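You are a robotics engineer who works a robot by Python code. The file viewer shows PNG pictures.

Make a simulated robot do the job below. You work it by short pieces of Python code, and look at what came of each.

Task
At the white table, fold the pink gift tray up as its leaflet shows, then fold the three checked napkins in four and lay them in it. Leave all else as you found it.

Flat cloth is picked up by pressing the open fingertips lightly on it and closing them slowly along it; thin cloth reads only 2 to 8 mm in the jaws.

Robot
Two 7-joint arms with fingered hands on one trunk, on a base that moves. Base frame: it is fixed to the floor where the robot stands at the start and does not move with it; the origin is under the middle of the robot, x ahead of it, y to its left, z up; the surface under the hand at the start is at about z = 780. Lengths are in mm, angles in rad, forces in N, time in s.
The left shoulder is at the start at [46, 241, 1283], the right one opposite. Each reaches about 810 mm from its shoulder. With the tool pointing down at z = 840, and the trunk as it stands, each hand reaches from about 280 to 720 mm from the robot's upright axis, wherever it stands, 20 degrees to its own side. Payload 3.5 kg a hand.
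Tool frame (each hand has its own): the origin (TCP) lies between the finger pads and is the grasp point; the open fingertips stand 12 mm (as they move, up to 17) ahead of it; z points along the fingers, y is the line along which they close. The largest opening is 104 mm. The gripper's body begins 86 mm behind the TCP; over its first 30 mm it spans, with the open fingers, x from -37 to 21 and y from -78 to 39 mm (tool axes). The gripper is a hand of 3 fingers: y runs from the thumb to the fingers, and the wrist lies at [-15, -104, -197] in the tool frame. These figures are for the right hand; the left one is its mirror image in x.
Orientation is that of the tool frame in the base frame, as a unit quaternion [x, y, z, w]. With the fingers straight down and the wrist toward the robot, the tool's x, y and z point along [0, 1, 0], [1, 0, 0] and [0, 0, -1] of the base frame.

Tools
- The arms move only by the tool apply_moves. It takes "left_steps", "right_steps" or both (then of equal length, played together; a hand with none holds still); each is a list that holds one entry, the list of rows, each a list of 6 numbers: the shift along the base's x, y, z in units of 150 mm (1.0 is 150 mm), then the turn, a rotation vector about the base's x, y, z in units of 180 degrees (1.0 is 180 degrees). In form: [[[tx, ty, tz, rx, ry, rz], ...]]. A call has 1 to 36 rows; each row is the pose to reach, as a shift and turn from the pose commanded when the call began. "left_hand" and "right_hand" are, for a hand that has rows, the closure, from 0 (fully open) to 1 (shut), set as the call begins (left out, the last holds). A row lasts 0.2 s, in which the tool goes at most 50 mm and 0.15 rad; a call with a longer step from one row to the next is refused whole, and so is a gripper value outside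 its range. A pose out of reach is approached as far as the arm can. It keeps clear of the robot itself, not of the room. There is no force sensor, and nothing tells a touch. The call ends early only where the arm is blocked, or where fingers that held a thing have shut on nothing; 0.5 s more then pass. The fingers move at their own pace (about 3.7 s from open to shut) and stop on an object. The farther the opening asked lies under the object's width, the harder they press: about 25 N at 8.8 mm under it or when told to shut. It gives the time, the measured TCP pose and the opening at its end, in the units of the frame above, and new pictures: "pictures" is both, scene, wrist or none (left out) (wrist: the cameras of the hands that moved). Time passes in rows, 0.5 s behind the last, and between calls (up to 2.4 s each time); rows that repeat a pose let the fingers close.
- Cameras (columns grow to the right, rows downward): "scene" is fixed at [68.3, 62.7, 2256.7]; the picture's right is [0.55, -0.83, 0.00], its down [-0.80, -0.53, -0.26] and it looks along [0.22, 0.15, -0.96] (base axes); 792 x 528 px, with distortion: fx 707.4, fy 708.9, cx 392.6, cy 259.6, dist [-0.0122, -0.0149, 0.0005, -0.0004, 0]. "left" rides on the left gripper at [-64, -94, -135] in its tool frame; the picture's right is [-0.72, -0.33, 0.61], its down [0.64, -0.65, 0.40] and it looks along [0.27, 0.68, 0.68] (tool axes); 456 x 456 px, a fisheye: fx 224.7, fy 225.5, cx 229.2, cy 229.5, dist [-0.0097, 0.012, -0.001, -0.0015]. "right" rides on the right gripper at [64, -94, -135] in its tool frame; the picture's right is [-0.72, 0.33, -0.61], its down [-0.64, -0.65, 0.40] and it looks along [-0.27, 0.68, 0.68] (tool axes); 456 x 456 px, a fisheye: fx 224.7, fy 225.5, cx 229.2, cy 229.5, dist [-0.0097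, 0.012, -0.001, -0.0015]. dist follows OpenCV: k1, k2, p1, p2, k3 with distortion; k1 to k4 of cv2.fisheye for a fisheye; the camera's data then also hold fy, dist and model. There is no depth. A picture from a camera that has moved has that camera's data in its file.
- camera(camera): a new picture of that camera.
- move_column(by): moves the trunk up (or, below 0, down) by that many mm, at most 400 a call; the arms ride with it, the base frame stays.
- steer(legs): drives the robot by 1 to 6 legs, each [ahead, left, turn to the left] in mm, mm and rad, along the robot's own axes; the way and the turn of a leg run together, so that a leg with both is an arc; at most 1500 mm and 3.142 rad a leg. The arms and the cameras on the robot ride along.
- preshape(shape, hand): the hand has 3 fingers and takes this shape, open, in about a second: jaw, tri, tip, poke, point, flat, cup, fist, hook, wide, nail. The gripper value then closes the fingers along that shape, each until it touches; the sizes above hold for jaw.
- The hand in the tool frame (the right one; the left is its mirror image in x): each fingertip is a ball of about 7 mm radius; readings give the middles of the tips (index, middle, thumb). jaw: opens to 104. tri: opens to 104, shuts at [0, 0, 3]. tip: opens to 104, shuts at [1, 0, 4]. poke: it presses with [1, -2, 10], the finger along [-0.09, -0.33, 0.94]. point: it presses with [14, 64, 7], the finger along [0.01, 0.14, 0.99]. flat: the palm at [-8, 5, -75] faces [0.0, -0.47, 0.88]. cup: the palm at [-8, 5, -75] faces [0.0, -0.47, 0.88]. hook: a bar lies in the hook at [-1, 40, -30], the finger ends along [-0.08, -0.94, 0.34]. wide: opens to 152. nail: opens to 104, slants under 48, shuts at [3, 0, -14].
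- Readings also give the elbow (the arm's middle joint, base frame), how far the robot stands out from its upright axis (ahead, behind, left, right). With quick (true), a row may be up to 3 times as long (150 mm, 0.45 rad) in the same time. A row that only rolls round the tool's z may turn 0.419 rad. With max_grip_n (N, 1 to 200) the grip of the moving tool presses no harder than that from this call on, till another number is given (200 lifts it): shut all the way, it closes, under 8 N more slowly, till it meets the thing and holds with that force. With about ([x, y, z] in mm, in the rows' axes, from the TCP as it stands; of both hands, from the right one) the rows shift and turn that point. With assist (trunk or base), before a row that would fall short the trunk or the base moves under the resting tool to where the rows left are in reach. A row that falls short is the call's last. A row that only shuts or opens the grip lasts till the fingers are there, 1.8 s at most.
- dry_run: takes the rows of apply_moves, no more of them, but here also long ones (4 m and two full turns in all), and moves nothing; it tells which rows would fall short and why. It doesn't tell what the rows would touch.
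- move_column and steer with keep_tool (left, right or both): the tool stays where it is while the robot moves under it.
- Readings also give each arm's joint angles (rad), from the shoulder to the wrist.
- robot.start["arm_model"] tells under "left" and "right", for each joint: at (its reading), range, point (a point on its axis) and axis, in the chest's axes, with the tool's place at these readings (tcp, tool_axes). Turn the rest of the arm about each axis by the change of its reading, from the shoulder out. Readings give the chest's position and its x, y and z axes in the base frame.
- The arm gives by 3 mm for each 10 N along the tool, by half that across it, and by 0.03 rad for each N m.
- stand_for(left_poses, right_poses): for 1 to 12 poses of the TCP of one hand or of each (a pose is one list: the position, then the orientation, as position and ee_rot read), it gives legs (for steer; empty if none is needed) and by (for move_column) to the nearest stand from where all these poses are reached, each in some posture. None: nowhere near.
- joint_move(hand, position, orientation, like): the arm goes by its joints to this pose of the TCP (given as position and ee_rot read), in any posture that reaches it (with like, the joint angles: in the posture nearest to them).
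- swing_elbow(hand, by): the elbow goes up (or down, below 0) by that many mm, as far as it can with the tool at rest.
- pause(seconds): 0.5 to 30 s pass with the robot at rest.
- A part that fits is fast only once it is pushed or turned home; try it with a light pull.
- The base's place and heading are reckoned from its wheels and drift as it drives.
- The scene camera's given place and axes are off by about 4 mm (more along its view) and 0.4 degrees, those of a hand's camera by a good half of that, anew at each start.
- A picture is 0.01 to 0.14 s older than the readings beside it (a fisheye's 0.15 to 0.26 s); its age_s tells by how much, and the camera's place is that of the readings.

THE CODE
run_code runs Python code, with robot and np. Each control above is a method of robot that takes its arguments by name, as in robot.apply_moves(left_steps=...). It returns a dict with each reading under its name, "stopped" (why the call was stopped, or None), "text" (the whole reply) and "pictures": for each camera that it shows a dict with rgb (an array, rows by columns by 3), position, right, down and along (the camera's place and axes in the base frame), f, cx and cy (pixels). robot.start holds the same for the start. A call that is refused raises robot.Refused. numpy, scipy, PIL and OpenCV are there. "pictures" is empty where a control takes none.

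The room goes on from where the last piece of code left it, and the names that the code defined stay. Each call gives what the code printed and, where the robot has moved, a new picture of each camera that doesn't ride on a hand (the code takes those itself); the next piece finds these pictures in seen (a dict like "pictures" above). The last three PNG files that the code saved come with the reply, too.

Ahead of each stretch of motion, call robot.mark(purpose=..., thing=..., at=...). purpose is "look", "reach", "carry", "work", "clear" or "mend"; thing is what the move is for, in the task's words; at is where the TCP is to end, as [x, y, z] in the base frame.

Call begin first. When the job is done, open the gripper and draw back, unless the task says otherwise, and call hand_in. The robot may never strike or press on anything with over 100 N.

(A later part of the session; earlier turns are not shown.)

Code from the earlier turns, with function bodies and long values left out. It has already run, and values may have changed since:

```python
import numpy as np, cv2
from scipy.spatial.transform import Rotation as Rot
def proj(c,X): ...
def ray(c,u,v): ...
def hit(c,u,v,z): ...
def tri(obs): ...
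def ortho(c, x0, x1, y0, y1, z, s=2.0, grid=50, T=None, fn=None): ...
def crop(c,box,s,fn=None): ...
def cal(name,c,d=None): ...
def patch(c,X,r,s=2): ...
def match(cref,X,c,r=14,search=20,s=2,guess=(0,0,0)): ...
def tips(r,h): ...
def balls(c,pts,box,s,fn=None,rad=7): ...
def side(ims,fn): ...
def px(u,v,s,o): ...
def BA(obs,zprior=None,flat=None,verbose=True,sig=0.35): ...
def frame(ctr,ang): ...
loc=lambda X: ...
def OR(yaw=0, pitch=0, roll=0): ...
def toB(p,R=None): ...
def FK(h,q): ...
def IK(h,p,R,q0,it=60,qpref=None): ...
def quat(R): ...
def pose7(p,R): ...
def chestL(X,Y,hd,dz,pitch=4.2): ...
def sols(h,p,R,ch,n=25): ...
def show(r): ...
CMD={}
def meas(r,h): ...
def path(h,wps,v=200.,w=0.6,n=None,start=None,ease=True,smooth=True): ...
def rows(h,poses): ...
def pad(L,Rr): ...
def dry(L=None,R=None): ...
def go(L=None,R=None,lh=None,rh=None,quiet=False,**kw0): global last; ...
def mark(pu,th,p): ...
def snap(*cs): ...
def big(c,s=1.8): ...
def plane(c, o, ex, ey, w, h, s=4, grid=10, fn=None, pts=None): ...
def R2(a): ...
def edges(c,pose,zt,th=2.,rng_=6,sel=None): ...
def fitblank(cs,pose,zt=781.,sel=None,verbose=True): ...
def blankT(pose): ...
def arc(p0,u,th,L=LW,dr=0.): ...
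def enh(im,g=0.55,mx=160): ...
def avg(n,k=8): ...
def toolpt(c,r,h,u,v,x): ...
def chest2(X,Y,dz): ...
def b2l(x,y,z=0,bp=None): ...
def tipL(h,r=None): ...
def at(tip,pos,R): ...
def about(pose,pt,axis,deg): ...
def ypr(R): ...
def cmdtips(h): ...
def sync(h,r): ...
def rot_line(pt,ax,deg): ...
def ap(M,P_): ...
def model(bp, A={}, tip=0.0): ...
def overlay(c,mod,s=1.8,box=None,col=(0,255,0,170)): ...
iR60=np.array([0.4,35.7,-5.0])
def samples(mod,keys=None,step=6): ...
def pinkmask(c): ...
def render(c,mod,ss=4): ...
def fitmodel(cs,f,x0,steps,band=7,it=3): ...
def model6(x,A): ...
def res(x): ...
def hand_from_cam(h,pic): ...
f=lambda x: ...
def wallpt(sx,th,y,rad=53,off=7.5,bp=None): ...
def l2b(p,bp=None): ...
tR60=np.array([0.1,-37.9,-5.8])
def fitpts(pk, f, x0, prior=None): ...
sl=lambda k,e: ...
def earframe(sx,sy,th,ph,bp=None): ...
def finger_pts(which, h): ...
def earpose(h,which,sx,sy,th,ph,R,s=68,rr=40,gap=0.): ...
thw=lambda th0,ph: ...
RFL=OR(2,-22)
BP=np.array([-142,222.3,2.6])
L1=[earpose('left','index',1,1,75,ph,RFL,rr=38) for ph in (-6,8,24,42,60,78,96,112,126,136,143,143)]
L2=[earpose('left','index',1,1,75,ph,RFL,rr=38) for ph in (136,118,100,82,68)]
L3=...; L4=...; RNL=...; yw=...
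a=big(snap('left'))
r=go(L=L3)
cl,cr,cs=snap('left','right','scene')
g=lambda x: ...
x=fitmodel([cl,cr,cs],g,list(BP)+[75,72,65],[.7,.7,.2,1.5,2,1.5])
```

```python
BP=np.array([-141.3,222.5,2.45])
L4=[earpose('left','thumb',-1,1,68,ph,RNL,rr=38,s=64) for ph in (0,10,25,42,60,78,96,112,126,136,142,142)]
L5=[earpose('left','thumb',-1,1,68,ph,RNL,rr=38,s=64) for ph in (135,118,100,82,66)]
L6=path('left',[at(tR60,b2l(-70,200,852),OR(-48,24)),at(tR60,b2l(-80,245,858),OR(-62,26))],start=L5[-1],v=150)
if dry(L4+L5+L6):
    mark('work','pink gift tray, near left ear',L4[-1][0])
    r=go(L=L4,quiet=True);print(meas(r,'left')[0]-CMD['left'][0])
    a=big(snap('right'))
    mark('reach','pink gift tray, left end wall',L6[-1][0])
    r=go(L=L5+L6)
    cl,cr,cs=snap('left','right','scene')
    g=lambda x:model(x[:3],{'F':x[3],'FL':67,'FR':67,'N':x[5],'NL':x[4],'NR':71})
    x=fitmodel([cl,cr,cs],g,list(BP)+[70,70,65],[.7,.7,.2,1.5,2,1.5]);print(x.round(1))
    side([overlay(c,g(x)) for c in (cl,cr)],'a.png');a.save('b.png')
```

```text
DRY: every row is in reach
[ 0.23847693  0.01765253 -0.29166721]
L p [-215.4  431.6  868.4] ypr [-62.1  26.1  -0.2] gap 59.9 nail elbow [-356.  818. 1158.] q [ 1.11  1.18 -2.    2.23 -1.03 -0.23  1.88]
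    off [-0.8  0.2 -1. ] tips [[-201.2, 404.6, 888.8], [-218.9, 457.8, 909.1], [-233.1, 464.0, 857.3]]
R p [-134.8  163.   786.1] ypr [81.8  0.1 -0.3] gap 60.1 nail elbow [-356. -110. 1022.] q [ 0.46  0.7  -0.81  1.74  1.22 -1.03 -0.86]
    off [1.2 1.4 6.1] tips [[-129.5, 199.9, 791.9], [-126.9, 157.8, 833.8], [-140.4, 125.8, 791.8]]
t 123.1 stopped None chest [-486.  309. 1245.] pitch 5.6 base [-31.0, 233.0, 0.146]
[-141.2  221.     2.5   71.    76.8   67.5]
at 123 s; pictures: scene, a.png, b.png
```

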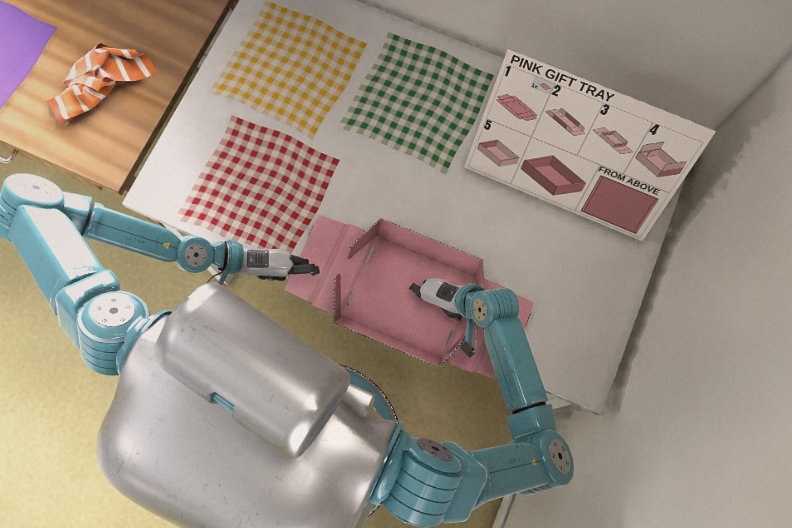

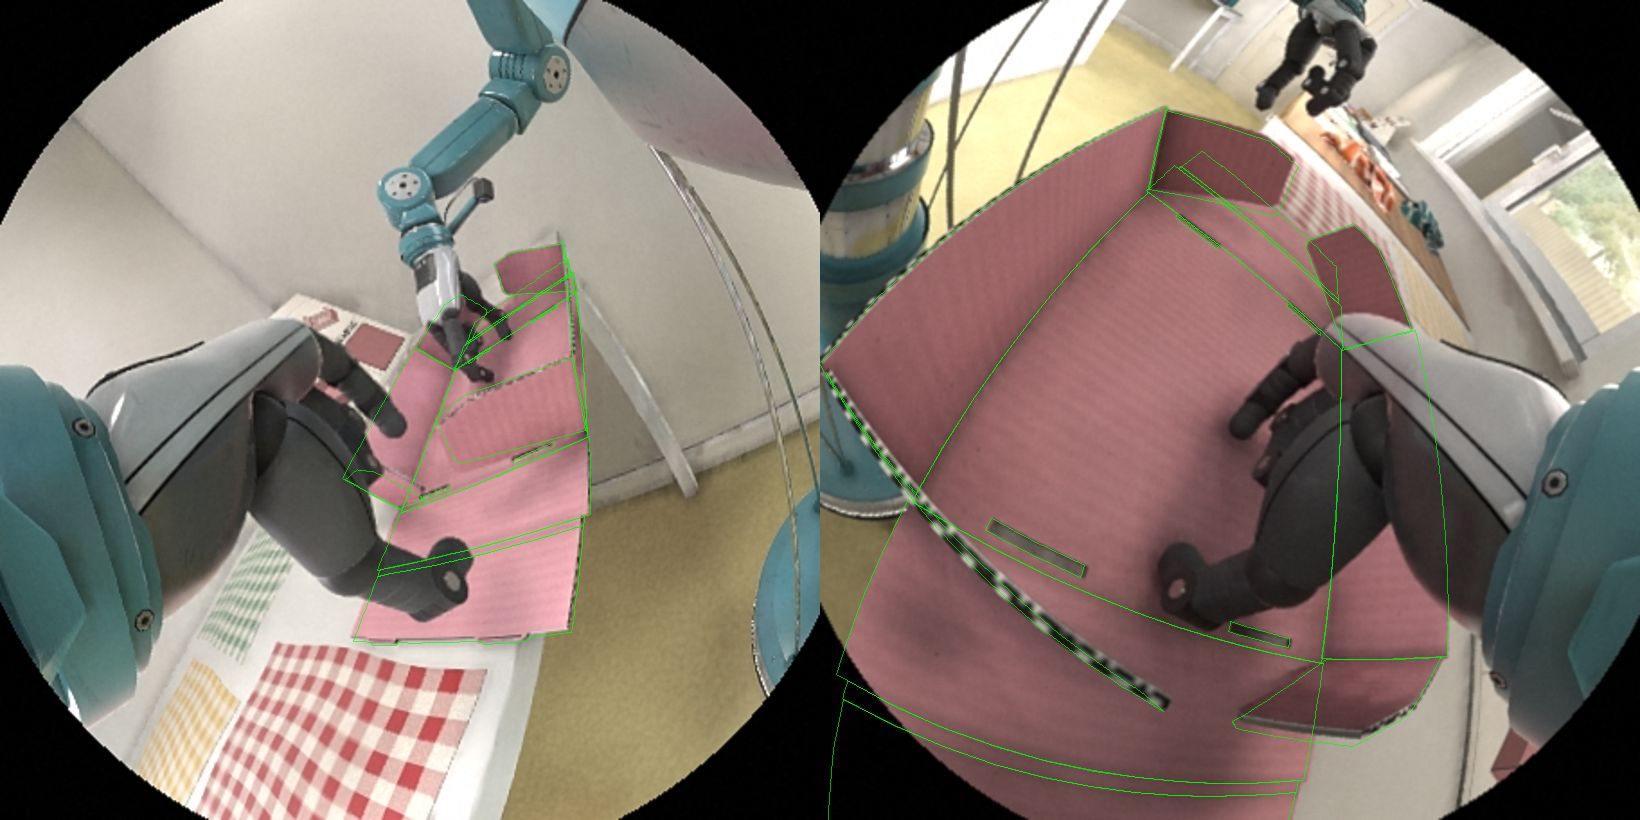

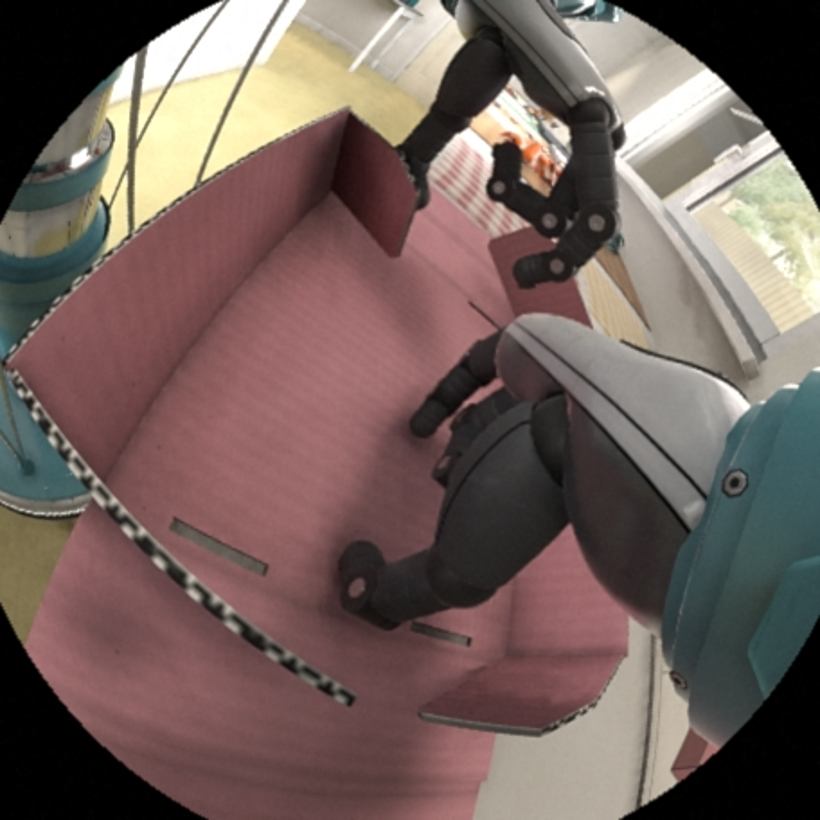

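```python
BP=np.array([-141.3,222.0,2.5])
tJ=np.array([-0.1,-37.2,2.9]); iJ=np.array([-6.2,36.6,4.2])
RE=OR(-87.5,28)
L1=path('left',[at(tJ,b2l(-82,275,815),OR(-80,28)),at(tJ,b2l(-82,271,770),RE),at(tJ,b2l(-82,266,762),RE)],v=70,w=.35)
L2=path('left',[at(tJ,b2l(-82,240,762),RE)],start=L1[-1],v=70)
def flappt(sy,a1,rad,x,off=9.2):
    t=np.radians(a1);return b2l(x,sy*(118+rad*np.cos(t)+off*np.sin(t)),780+rad*np.sin(t)-off*np.cos(t))
L3=[at(tJ,flappt(1,t,rd,xx),RE) for t,rd,xx in ((0,120,-82),(6,118,-80),(14,116,-74),(24,114,-64),(35,113,-52),(46,112,-40),(57,112,-28),(68,112,-17),(78,112,-8),(86,112,-2),(90,112,0))]
print(len(L1))
if dry(L1+L2+L3):
    mark('reach','pink gift tray, left end wall',L2[-1][0])
    robot.preshape(shape='jaw',hand='left')
    r=go(L=L1,lh=1-60/104);print(tipL('left'))
    cl,cr=snap('left','right')
    A={'F':71,'FL':67,'FR':67,'N':67.5,'NL':77,'NR':71}
    side([overlay(c,model(BP,A)) for c in (cl,cr)],'a.png')
    print(toolpt(cl,r,'left',455/1.8,565/1.8,-9.5))
```

```text
10
DRY: every row is in reach
L p [-233.4  452.9  780.8] ypr [-87.3  28.   -0.2] gap 60.3 jaw elbow [-405.  785. 1062.] q [ 0.37  0.98 -1.09  1.72 -0.86  0.67  1.27]
    off [ 0.   0.1 -1.2] tips [[-237.7, 417.4, 794.7], [-220.7, 418.4, 794.7], [-234.5, 485.1, 760.4]]
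R p [-134.7  162.1  785.9] ypr [81.8 -0.1 -0.3] gap 59.9 nail elbow [-355. -111. 1022.] q [ 0.47  0.7  -0.81  1.74  1.21 -1.04 -0.85]
    off [1.3 0.4 5.9] tips [[-129.3, 199.0, 791.5], [-126.7, 157.1, 833.7], [-140.2, 124.9, 791.8]]
t 127.2 stopped None chest [-486.  309. 1244.] pitch 5.6 base [-31.0, 233.0, 0.146]
[[ -6.   37.6   4.3]
 [ 11.   37.5   4.1]
 [  0.4 -38.1   2.9]]
[ -9.5        -50.08669069 -25.94086403]
at 127 s; pictures: scene, a.png
```

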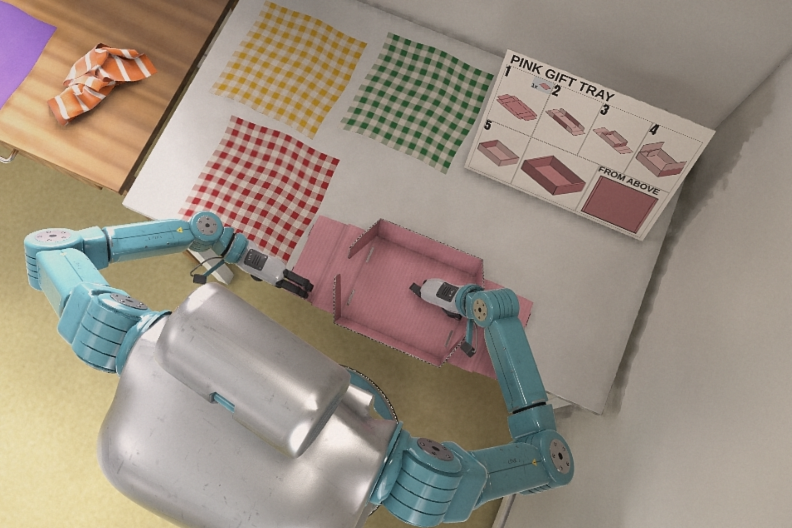

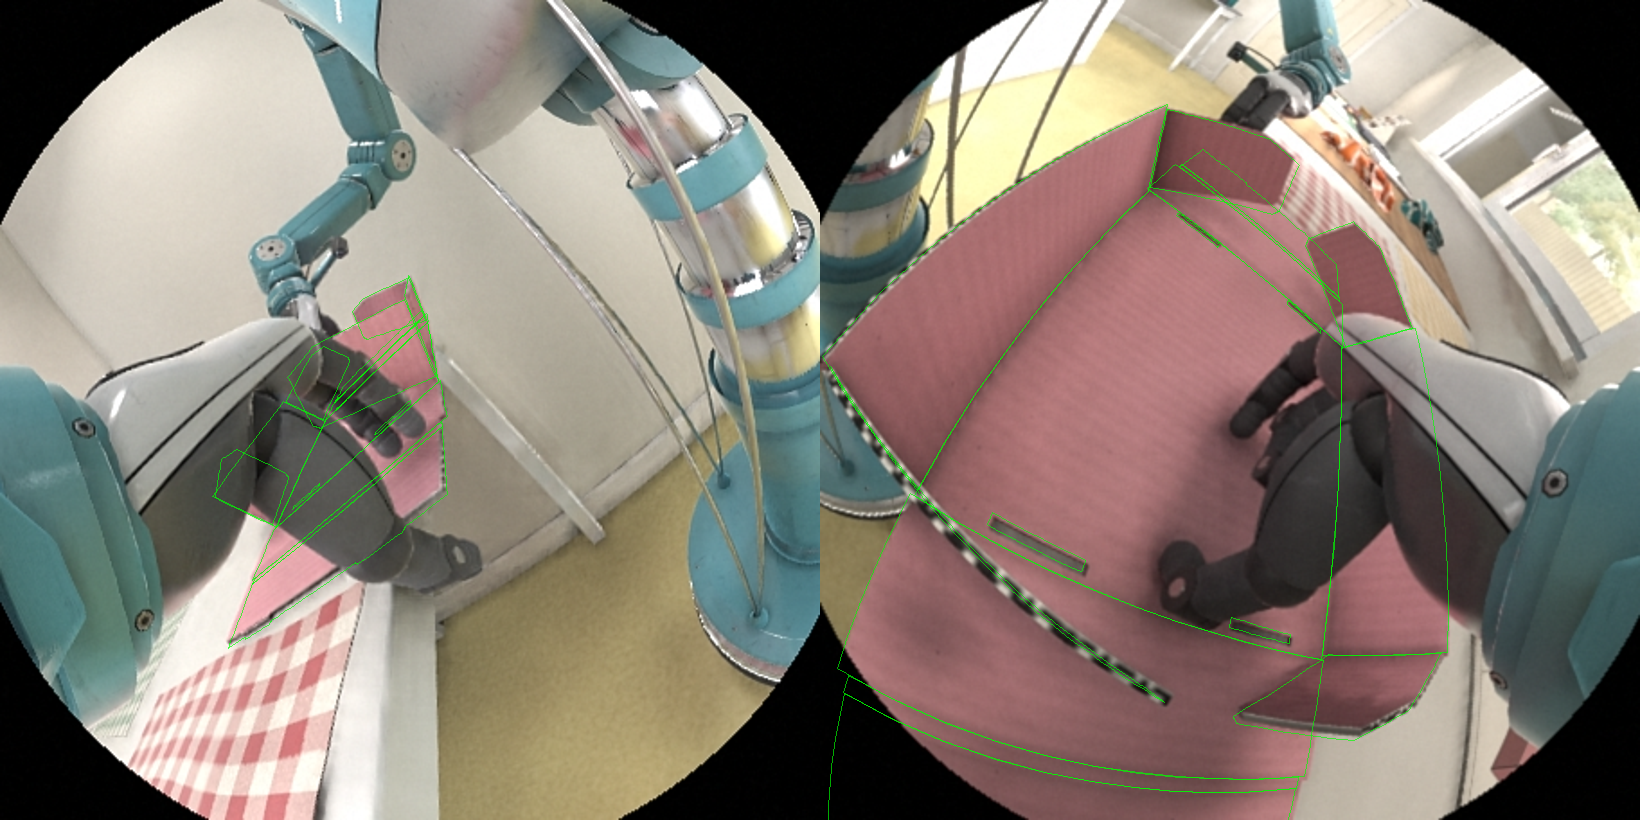

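```python
print(toolpt(cl,r,'left',460/1.8-.5,553/1.8-.5,-9.5))
tJ=np.array([0.2,-37.8,2.9])
L2=path('left',[at(tJ,b2l(-82,240,762),RE)],v=70)
L3=[at(tJ,flappt(1,t,rd,xx),RE) for t,rd,xx in ((-1,120,-82),(5,118,-81),(13,116,-76),(23,114,-66),(34,113,-54),(45,112,-42),(54,112,-32),(58,112,-28))]
mark('work','pink gift tray, left end wall',L3[-1][0])
r=go(L=L2+L3);print(tipL('left'))
cl,cr,cs=snap('left','right','scene')
g=lambda x:model(x[:3],dict(A,L=(x[3],x[4],x[4])))
x=fitmodel([cl,cr,cs],g,list(BP)+[54,4],[.7,.7,.2,1.5,1.5]);print(x.round(1))
side([overlay(c,g(x)) for c in (cl,cr)],'a.png');overlay(cs,g(x),4.5,(270,180,560,420)).save('b.png')
```

```text
[ -9.5        -43.94435441 -18.9728994 ]
L p [-176.6  374.1  889.8] ypr [-87.2  27.9  -0.3] gap 59.9 jaw elbow [-332.  774. 1089.] q [ 0.78  0.92 -1.28  1.95 -1.15  0.54  1.92]
    off [-0.5  0.4 -0.6] tips [[-180.8, 338.6, 903.6], [-163.9, 339.6, 903.6], [-177.9, 406.4, 869.4]]
R p [-134.   162.1  785.8] ypr [81.7  0.1 -0.3] gap 59.8 nail elbow [-356. -110. 1022.] q [ 0.46  0.7  -0.8   1.74  1.22 -1.03 -0.86]
    off [2.  0.4 5.8] tips [[-128.5, 199.0, 791.6], [-126.0, 156.9, 833.5], [-139.6, 124.9, 791.5]]
t 129.8 stopped None chest [-486.  309. 1244.] pitch 5.6 base [-31.0, 232.9, 0.146]
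[[ -6.   37.6   4.3]
 [ 11.   37.5   4.1]
 [  0.4 -38.1   2.9]]
[-137.5  221.7    1.1   50.8    8.2]
at 130 s; pictures: scene, a.png, b.png
```

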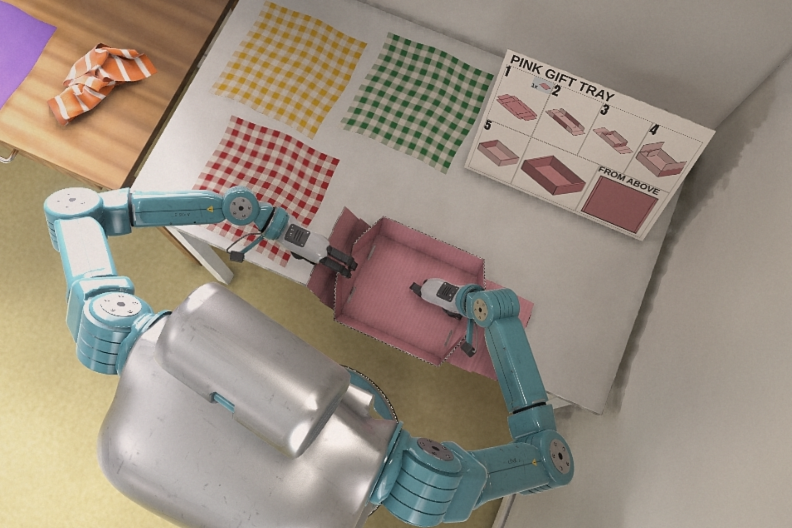

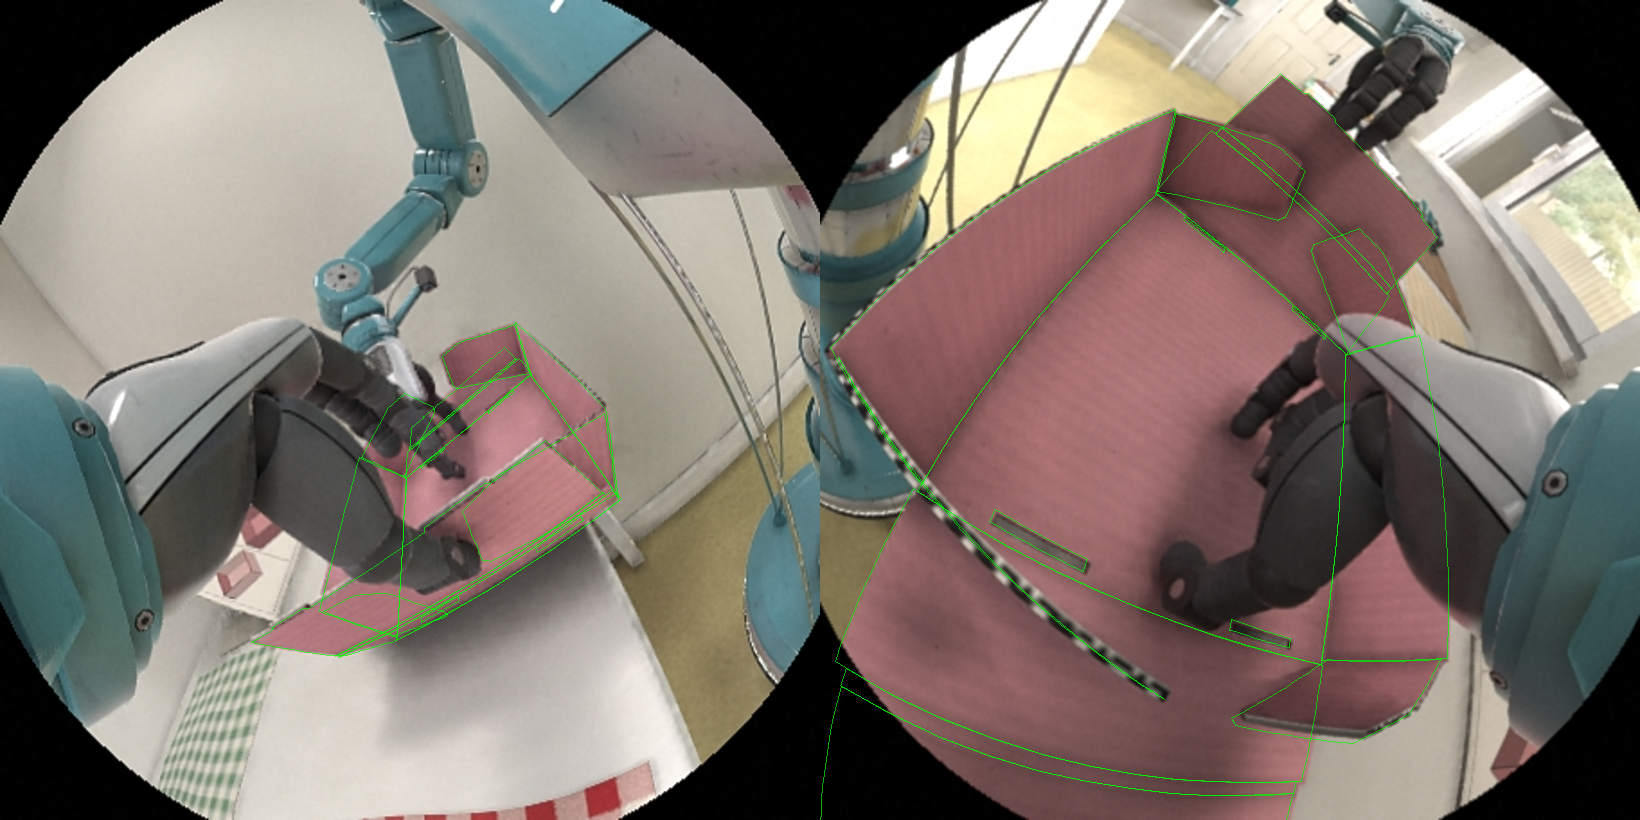

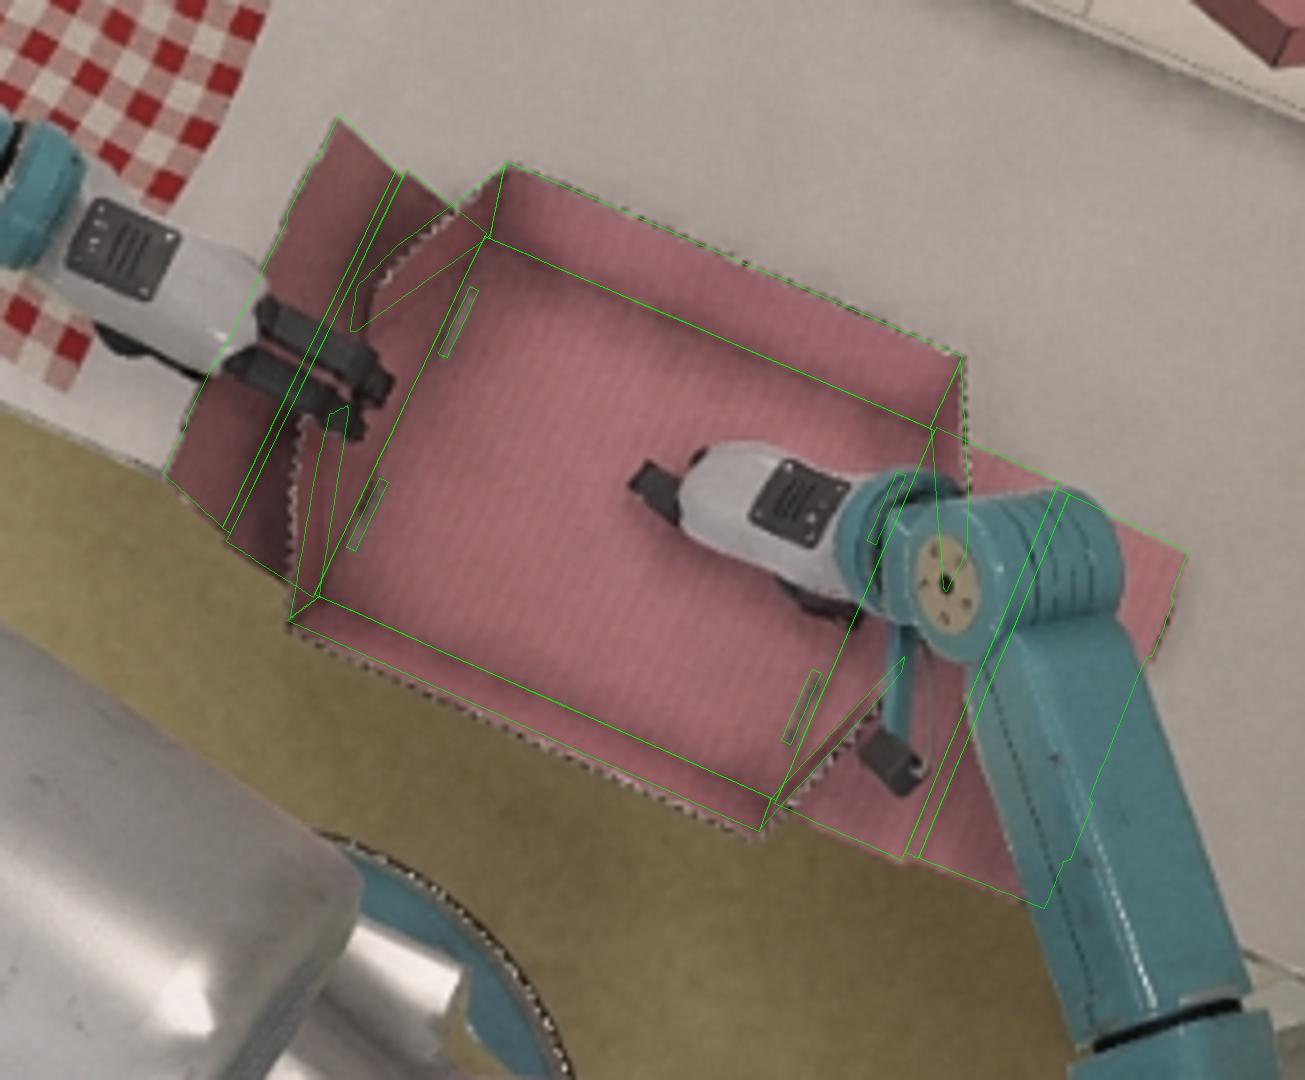

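```python
BP=x[:3].copy()
def innerpt(sy,a,rad,xx,off=9.2,bp=None):
    t1,t2,t3=np.radians(np.cumsum(a))
    y=118+63.5*np.cos(t1)+6.5*np.cos(t2)+rad*np.cos(t3)+off*np.sin(t3)
    z=780+63.5*np.sin(t1)+6.5*np.sin(t2)+rad*np.sin(t3)-off*np.cos(t3)
    return b2l(xx,sy*y,z,bp)
RE=OR(-89,28)
seq=[((55,8,8),44,-28),((62,8,8),44,-22),((69,8,8),44,-16),((76,9,8),43,-11),((82,9,9),43,-7),((87,10,9),43,-4),((90,12,10),42,-2),((90,16,13),42,0),((90,18,14),42,0)]
Lp=[]
for i,(a,rd,xx) in enumerate(seq):
    ty=min(-20.2,-37.8+14*0.2*(i+1))
    Lp.append(at([0.2,ty,2.9],innerpt(1,a,rd,xx),RE))
if dry(Lp):
    mark('work','pink gift tray, left end wall',Lp[-1][0])
    r=go(L=Lp,lh=1-25/104);print(tipL('left'))
    cl,cr,cs=snap('left','right','scene')
    A.update(FL=90,NL=90,N=65,F=70)
    g=lambda x:model(x[:3],dict(A,L=(x[3],x[4],x[4])))
    x=fitmodel([cl,cr,cs],g,list(BP)+[88,16],[.7,.7,.2,1.5,1.5]);print(x.round(1))
    side([overlay(c,g(x)) for c in (cl,cr)],'a.png');crop(cs,(270,180,560,420),4.5,'b.png');crop(cr,(120,10,380,230),5,'c.png')
```

```text
DRY: every row is in reach
L p [-138.8  307.6  902.4] ypr [-88.7  27.9  -0.2] gap 18.1 jaw elbow [-278.  722. 1079.] q [ 0.94  0.69 -1.35  1.8  -1.25  0.55  2.09]
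    off [0.5 0.9 0.2] tips [[-144.5, 292.9, 905.6], [-127.6, 294.4, 906.7], [-138.8, 321.0, 891.4]]
R p [-134.1  162.8  786.2] ypr [81.8  0.1 -0.5] gap 60.1 nail elbow [-355. -111. 1022.] q [ 0.47  0.7  -0.8   1.74  1.22 -1.03 -0.86]
    off [1.8 1.2 6.2] tips [[-128.8, 199.7, 792.0], [-126.3, 157.7, 834.0], [-138.5, 124.8, 792.6]]
t 132.1 stopped None chest [-486.  309. 1244.] pitch 5.6 base [-31.0, 233.0, 0.146]
[[ -6.   14.4   4. ]
 [ 10.9  13.9   2.4]
 [  0.4 -17.    3.5]]
[-136.1  222.1    0.5   96.9    7.6]
at 132 s; pictures: scene, a.png, b.png, c.png
```

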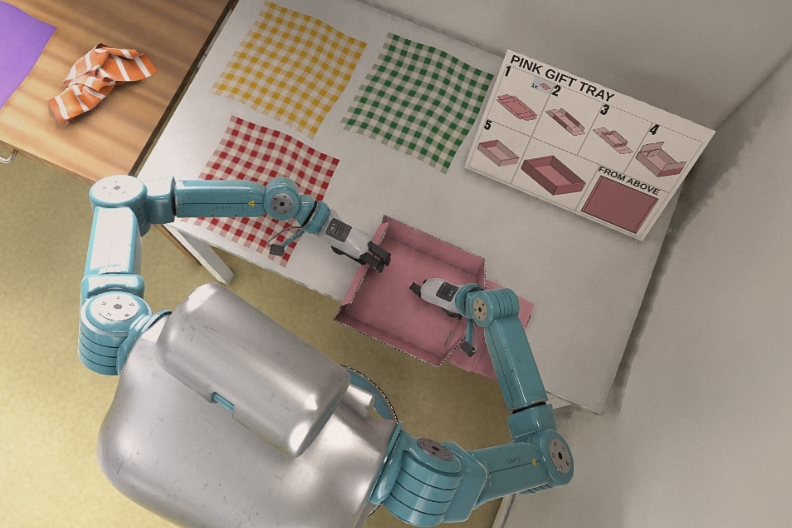

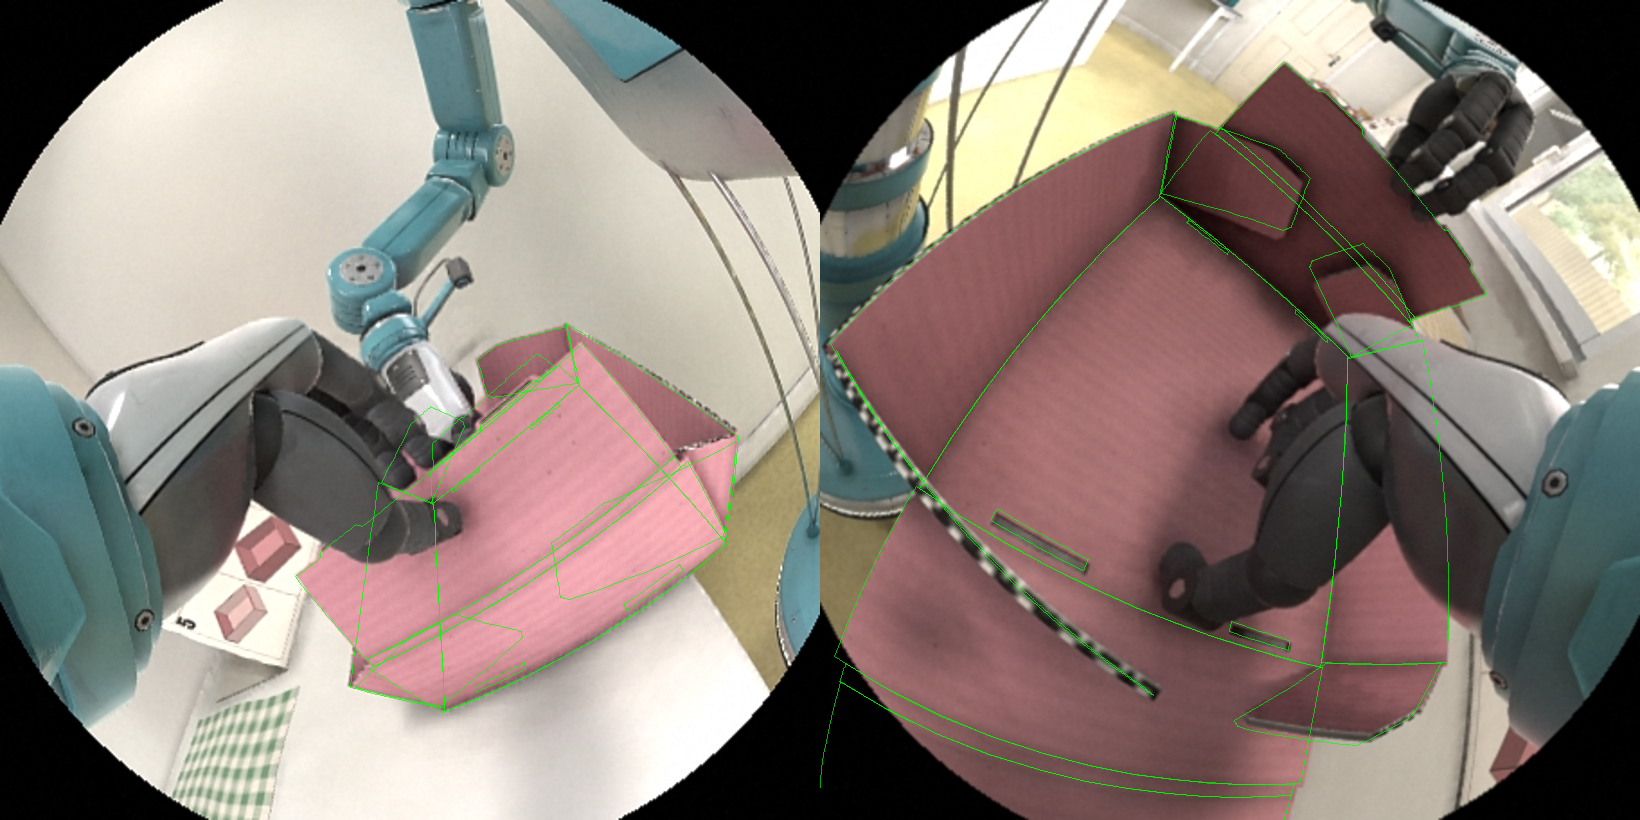

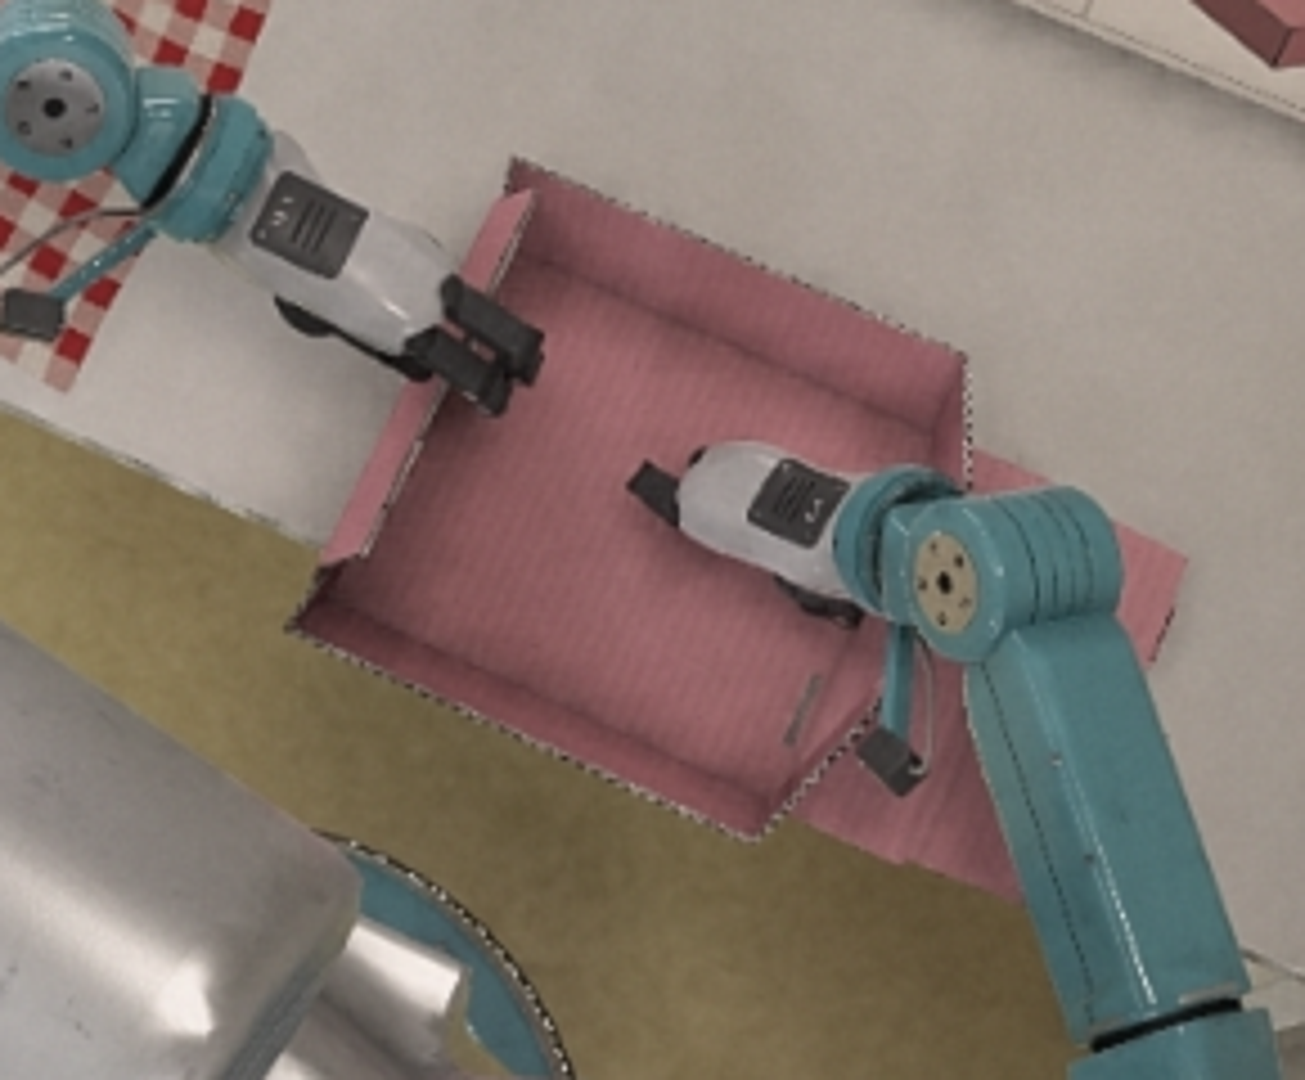

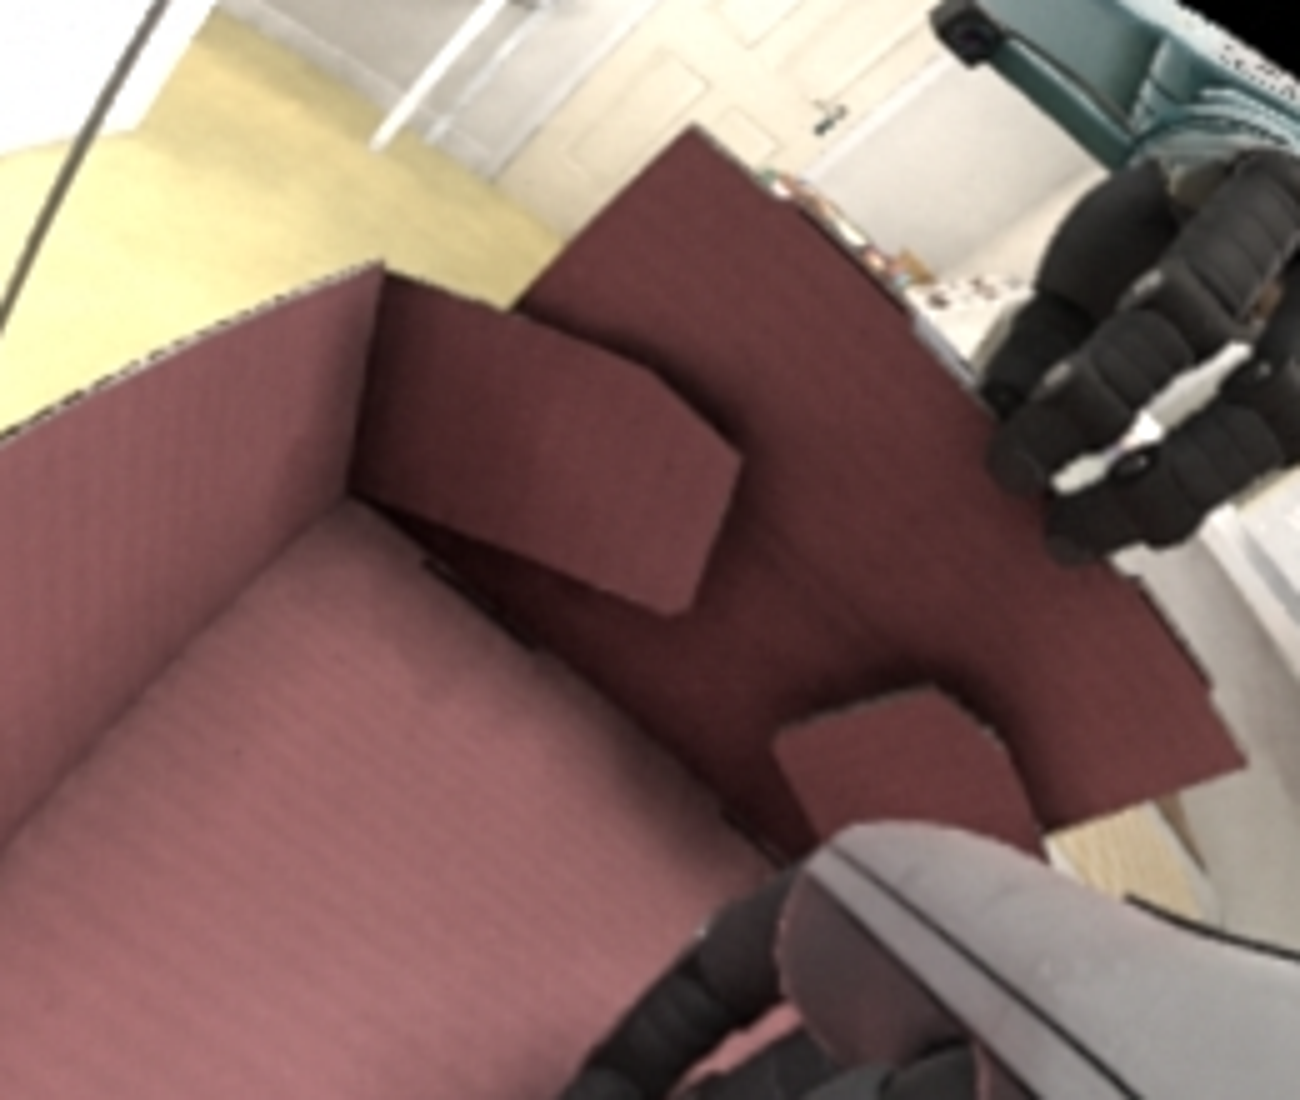

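```python
cl,cr=snap('left','right')
t,_=cmdtips('left');print([l2b(q,x).round(1) for q in t])
side([crop(cl,(280,160,430,320),5.5),crop(cl,(150,290,260,410),7)],'a.png')
pk=[(cl,(583,341),1.8,lambda m:m['Li'][10]),(cl,(297,575),1.8,lambda m:m['Li'][1]),(cl,(686,452),1.8,lambda m:m['L'][2]),(cl,(725,543),1.8,lambda m:m['L'][3]),(cl,(445,709),1.8,lambda m:m['L'][0]),
(cr,(1284-820,63),1.8,lambda m:m['Li'][10]),(cr,(1485-820,293),1.8,lambda m:m['Li'][1]),(cr,(1162-820,195),1.8,lambda m:m['base'][3]),
(cr,(120*5+383,10*5+262),5,lambda m:m['N'][1]),(cr,(120*5+650,10*5+368),5,lambda m:m['NL'][2]),(cr,(120*5+742,10*5+457),5,lambda m:m['NL'][3]),(cr,(120*5+688,10*5+608),5,lambda m:m['NL'][4]),
(cr,(120*5+935,10*5+686),5,lambda m:m['FL'][3]),(cr,(120*5+773,10*5+742),5,lambda m:m['FL'][4]),(cl,(739,435),1.8,lambda m:m['N'][1]),(cl,(350,685),1.8,lambda m:m['F'][1]),(cr,(1449-820,662),1.8,lambda m:m['F'][2]),(cr,(1323-820,666),1.8,lambda m:m['base'][1]),(cr,(829-820,345),1.8,lambda m:m['N'][2])]
g=lambda x:model(x[:3],dict(A,L=(x[3],x[4],x[4]),N=x[5],F=x[6],NL=x[7],FL=x[8]))
x=fitpts(pk,g,[-136,222,.5,98,8,65,70,100,100])
side([overlay(c,g(x)) for c in (cl,cr)],'b.png')
print([l2b(q,x).round(1) for q in g(x)['Li'][[0,1]]])
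```

```text
[array([ -8.6,  66. , 907. ]), array([  8.7,  66.5, 907. ]), array([ -1.9, 103.5, 888. ])]
[-136.1  221.9    0.9  100.2    4.7   64.4   68.7  103.4  107.1] rms 1.08
[array([ 93.7, 105.1, 848.8]), array([ 91.5,  84.2, 907.2])]
at 132 s; pictures: scene, a.png, b.png
```

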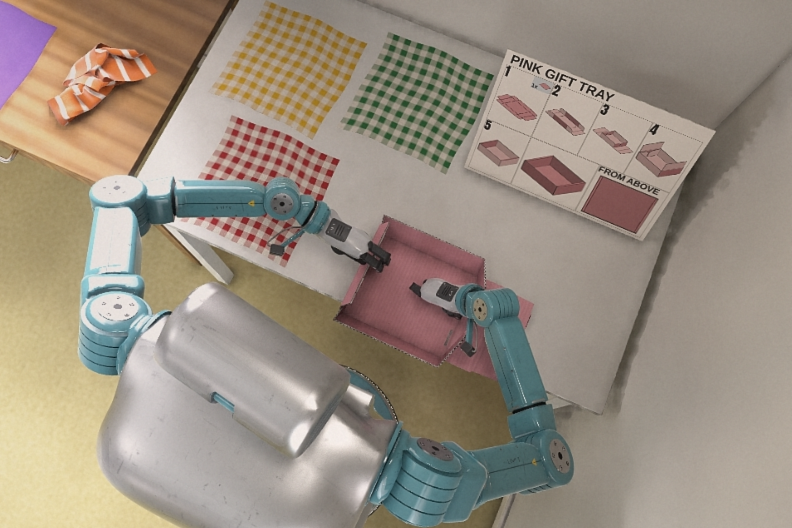

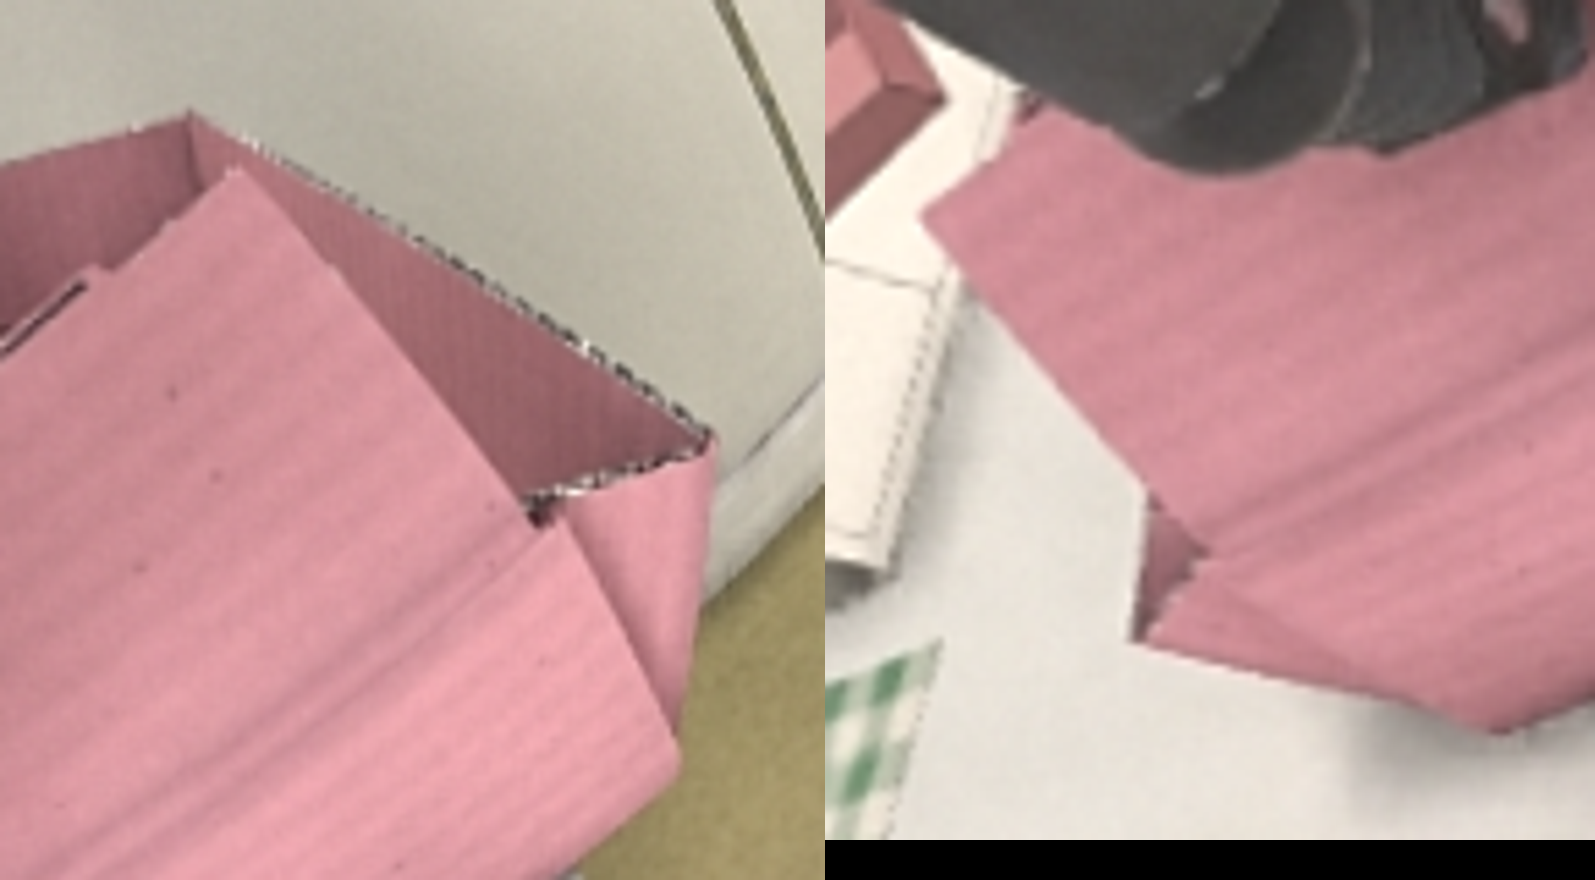

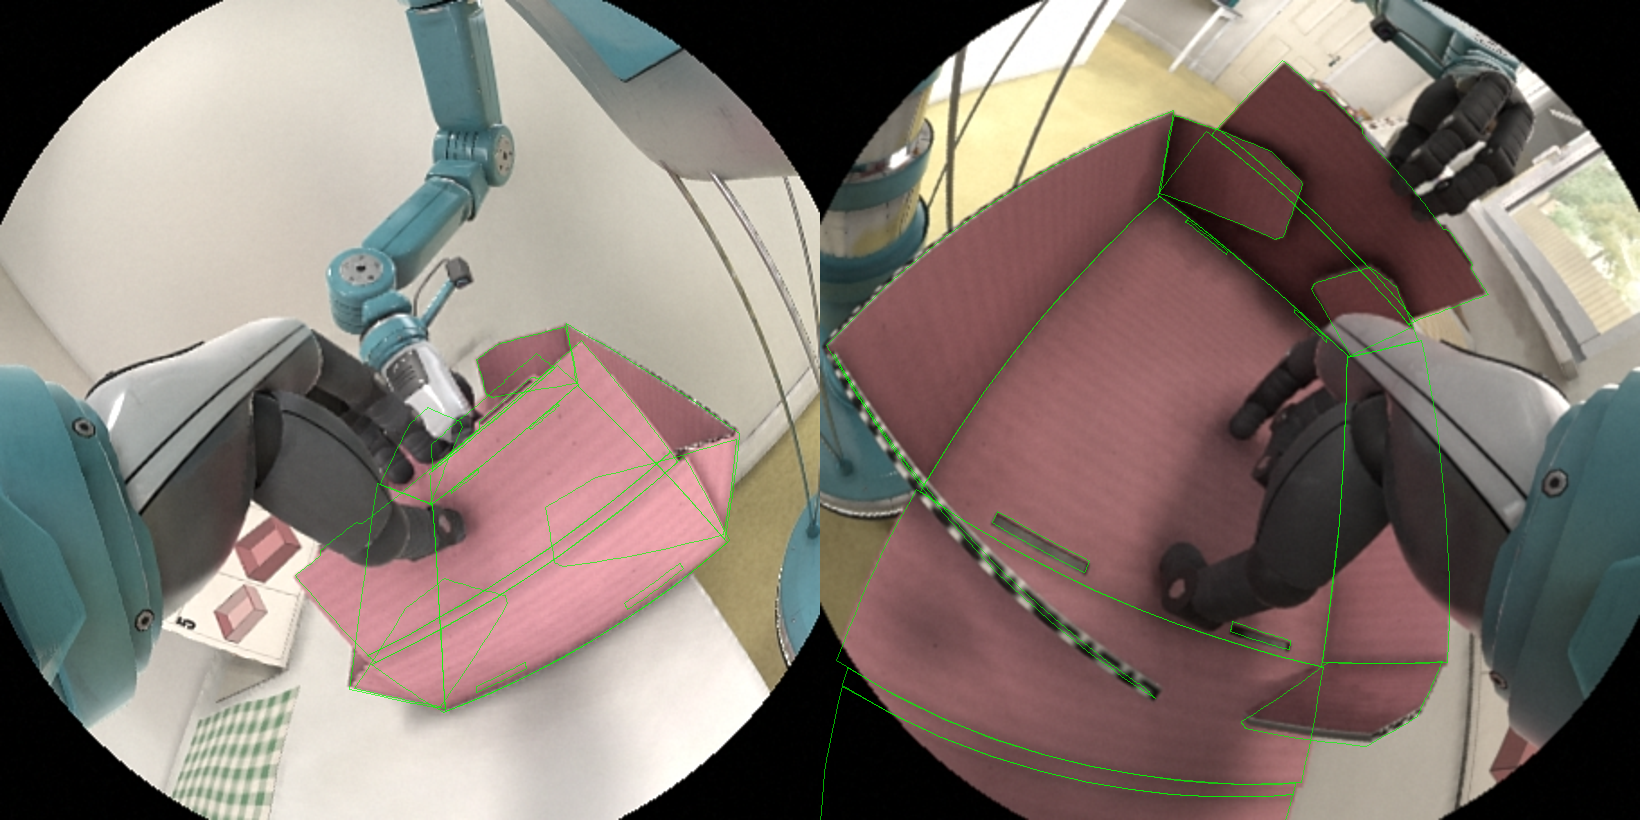

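```python
BP=x[:3].copy()
t25=np.array([0.3,-20.5,3.5])
thc=CMD['left'][0]+CMD['left'][1]@t25
print(l2b(thc))
L1=[at(t25,thc,OR(-89,p)) for p in (24,16,8,0,-8,-16)]
pin=np.array([0,-0.5,3.5])
RP=OR(-89,-30)
pp=innerpt(1,(98,4.7,4.7),43,0,off=0)
L2=[]
for i,p in enumerate((-23,-28,-30,-30,-30)):
    ty=min(-9.2,-20.5+14*.2*(i+1))
    tgt=thc+(pp+RP@[0,-8.7,0]-thc)*(i+1)/5
    L2.append(at([0.3,ty,3.5],tgt,OR(-89,p)))
L3=[at(pin,innerpt(1,(96,b/2,b/2),43,0,off=0),RP) for b in (20,40,60)]
if dry(L1+L2+L3):
    mark('work','pink gift tray, left inner wall',L2[-1][0])
    go(L=L1,quiet=True)
    r=go(L=L2,lh=1);print(tipL('left'))
    cl,cr,cs=snap('left','right','scene')
    x2=x.copy();x2[3]=98
    side([overlay(c,g(x2)) for c in (cl,cr)],'a.png')
```

```text
[ -1.61341605 101.33051089 889.5045346 ]
DRY: every row is in reach
L p [-138.   314.8  891.9] ypr [-88.7 -29.8   0.2] gap 7.6 jaw elbow [-191.  579. 1121.] q [ 1.25  0.19 -1.5   1.63 -1.97  1.46  3.01]
    off [-0.2  0.2 -1.1] tips [[-139.4, 314.0, 891.1], [-128.2, 314.7, 888.9], [-139.5, 326.0, 897.0]]
R p [-133.8  162.8  786.1] ypr [82.1  0.2 -0.5] gap 60.1 nail elbow [-355. -111. 1022.] q [ 0.47  0.7  -0.8   1.74  1.22 -1.03 -0.87]
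    off [2.2 1.1 6.1] tips [[-128.6, 199.7, 791.9], [-125.9, 157.5, 833.9], [-138.8, 125.5, 791.5]]
t 135.7 stopped None chest [-486.  309. 1244.] pitch 5.6 base [-31.0, 233.0, 0.146]
[[ -1.4   1.    0.3]
 [  9.8   1.8   2.5]
 [ -1.2 -12.3   1.2]]
at 136 s; pictures: scene, a.png
```

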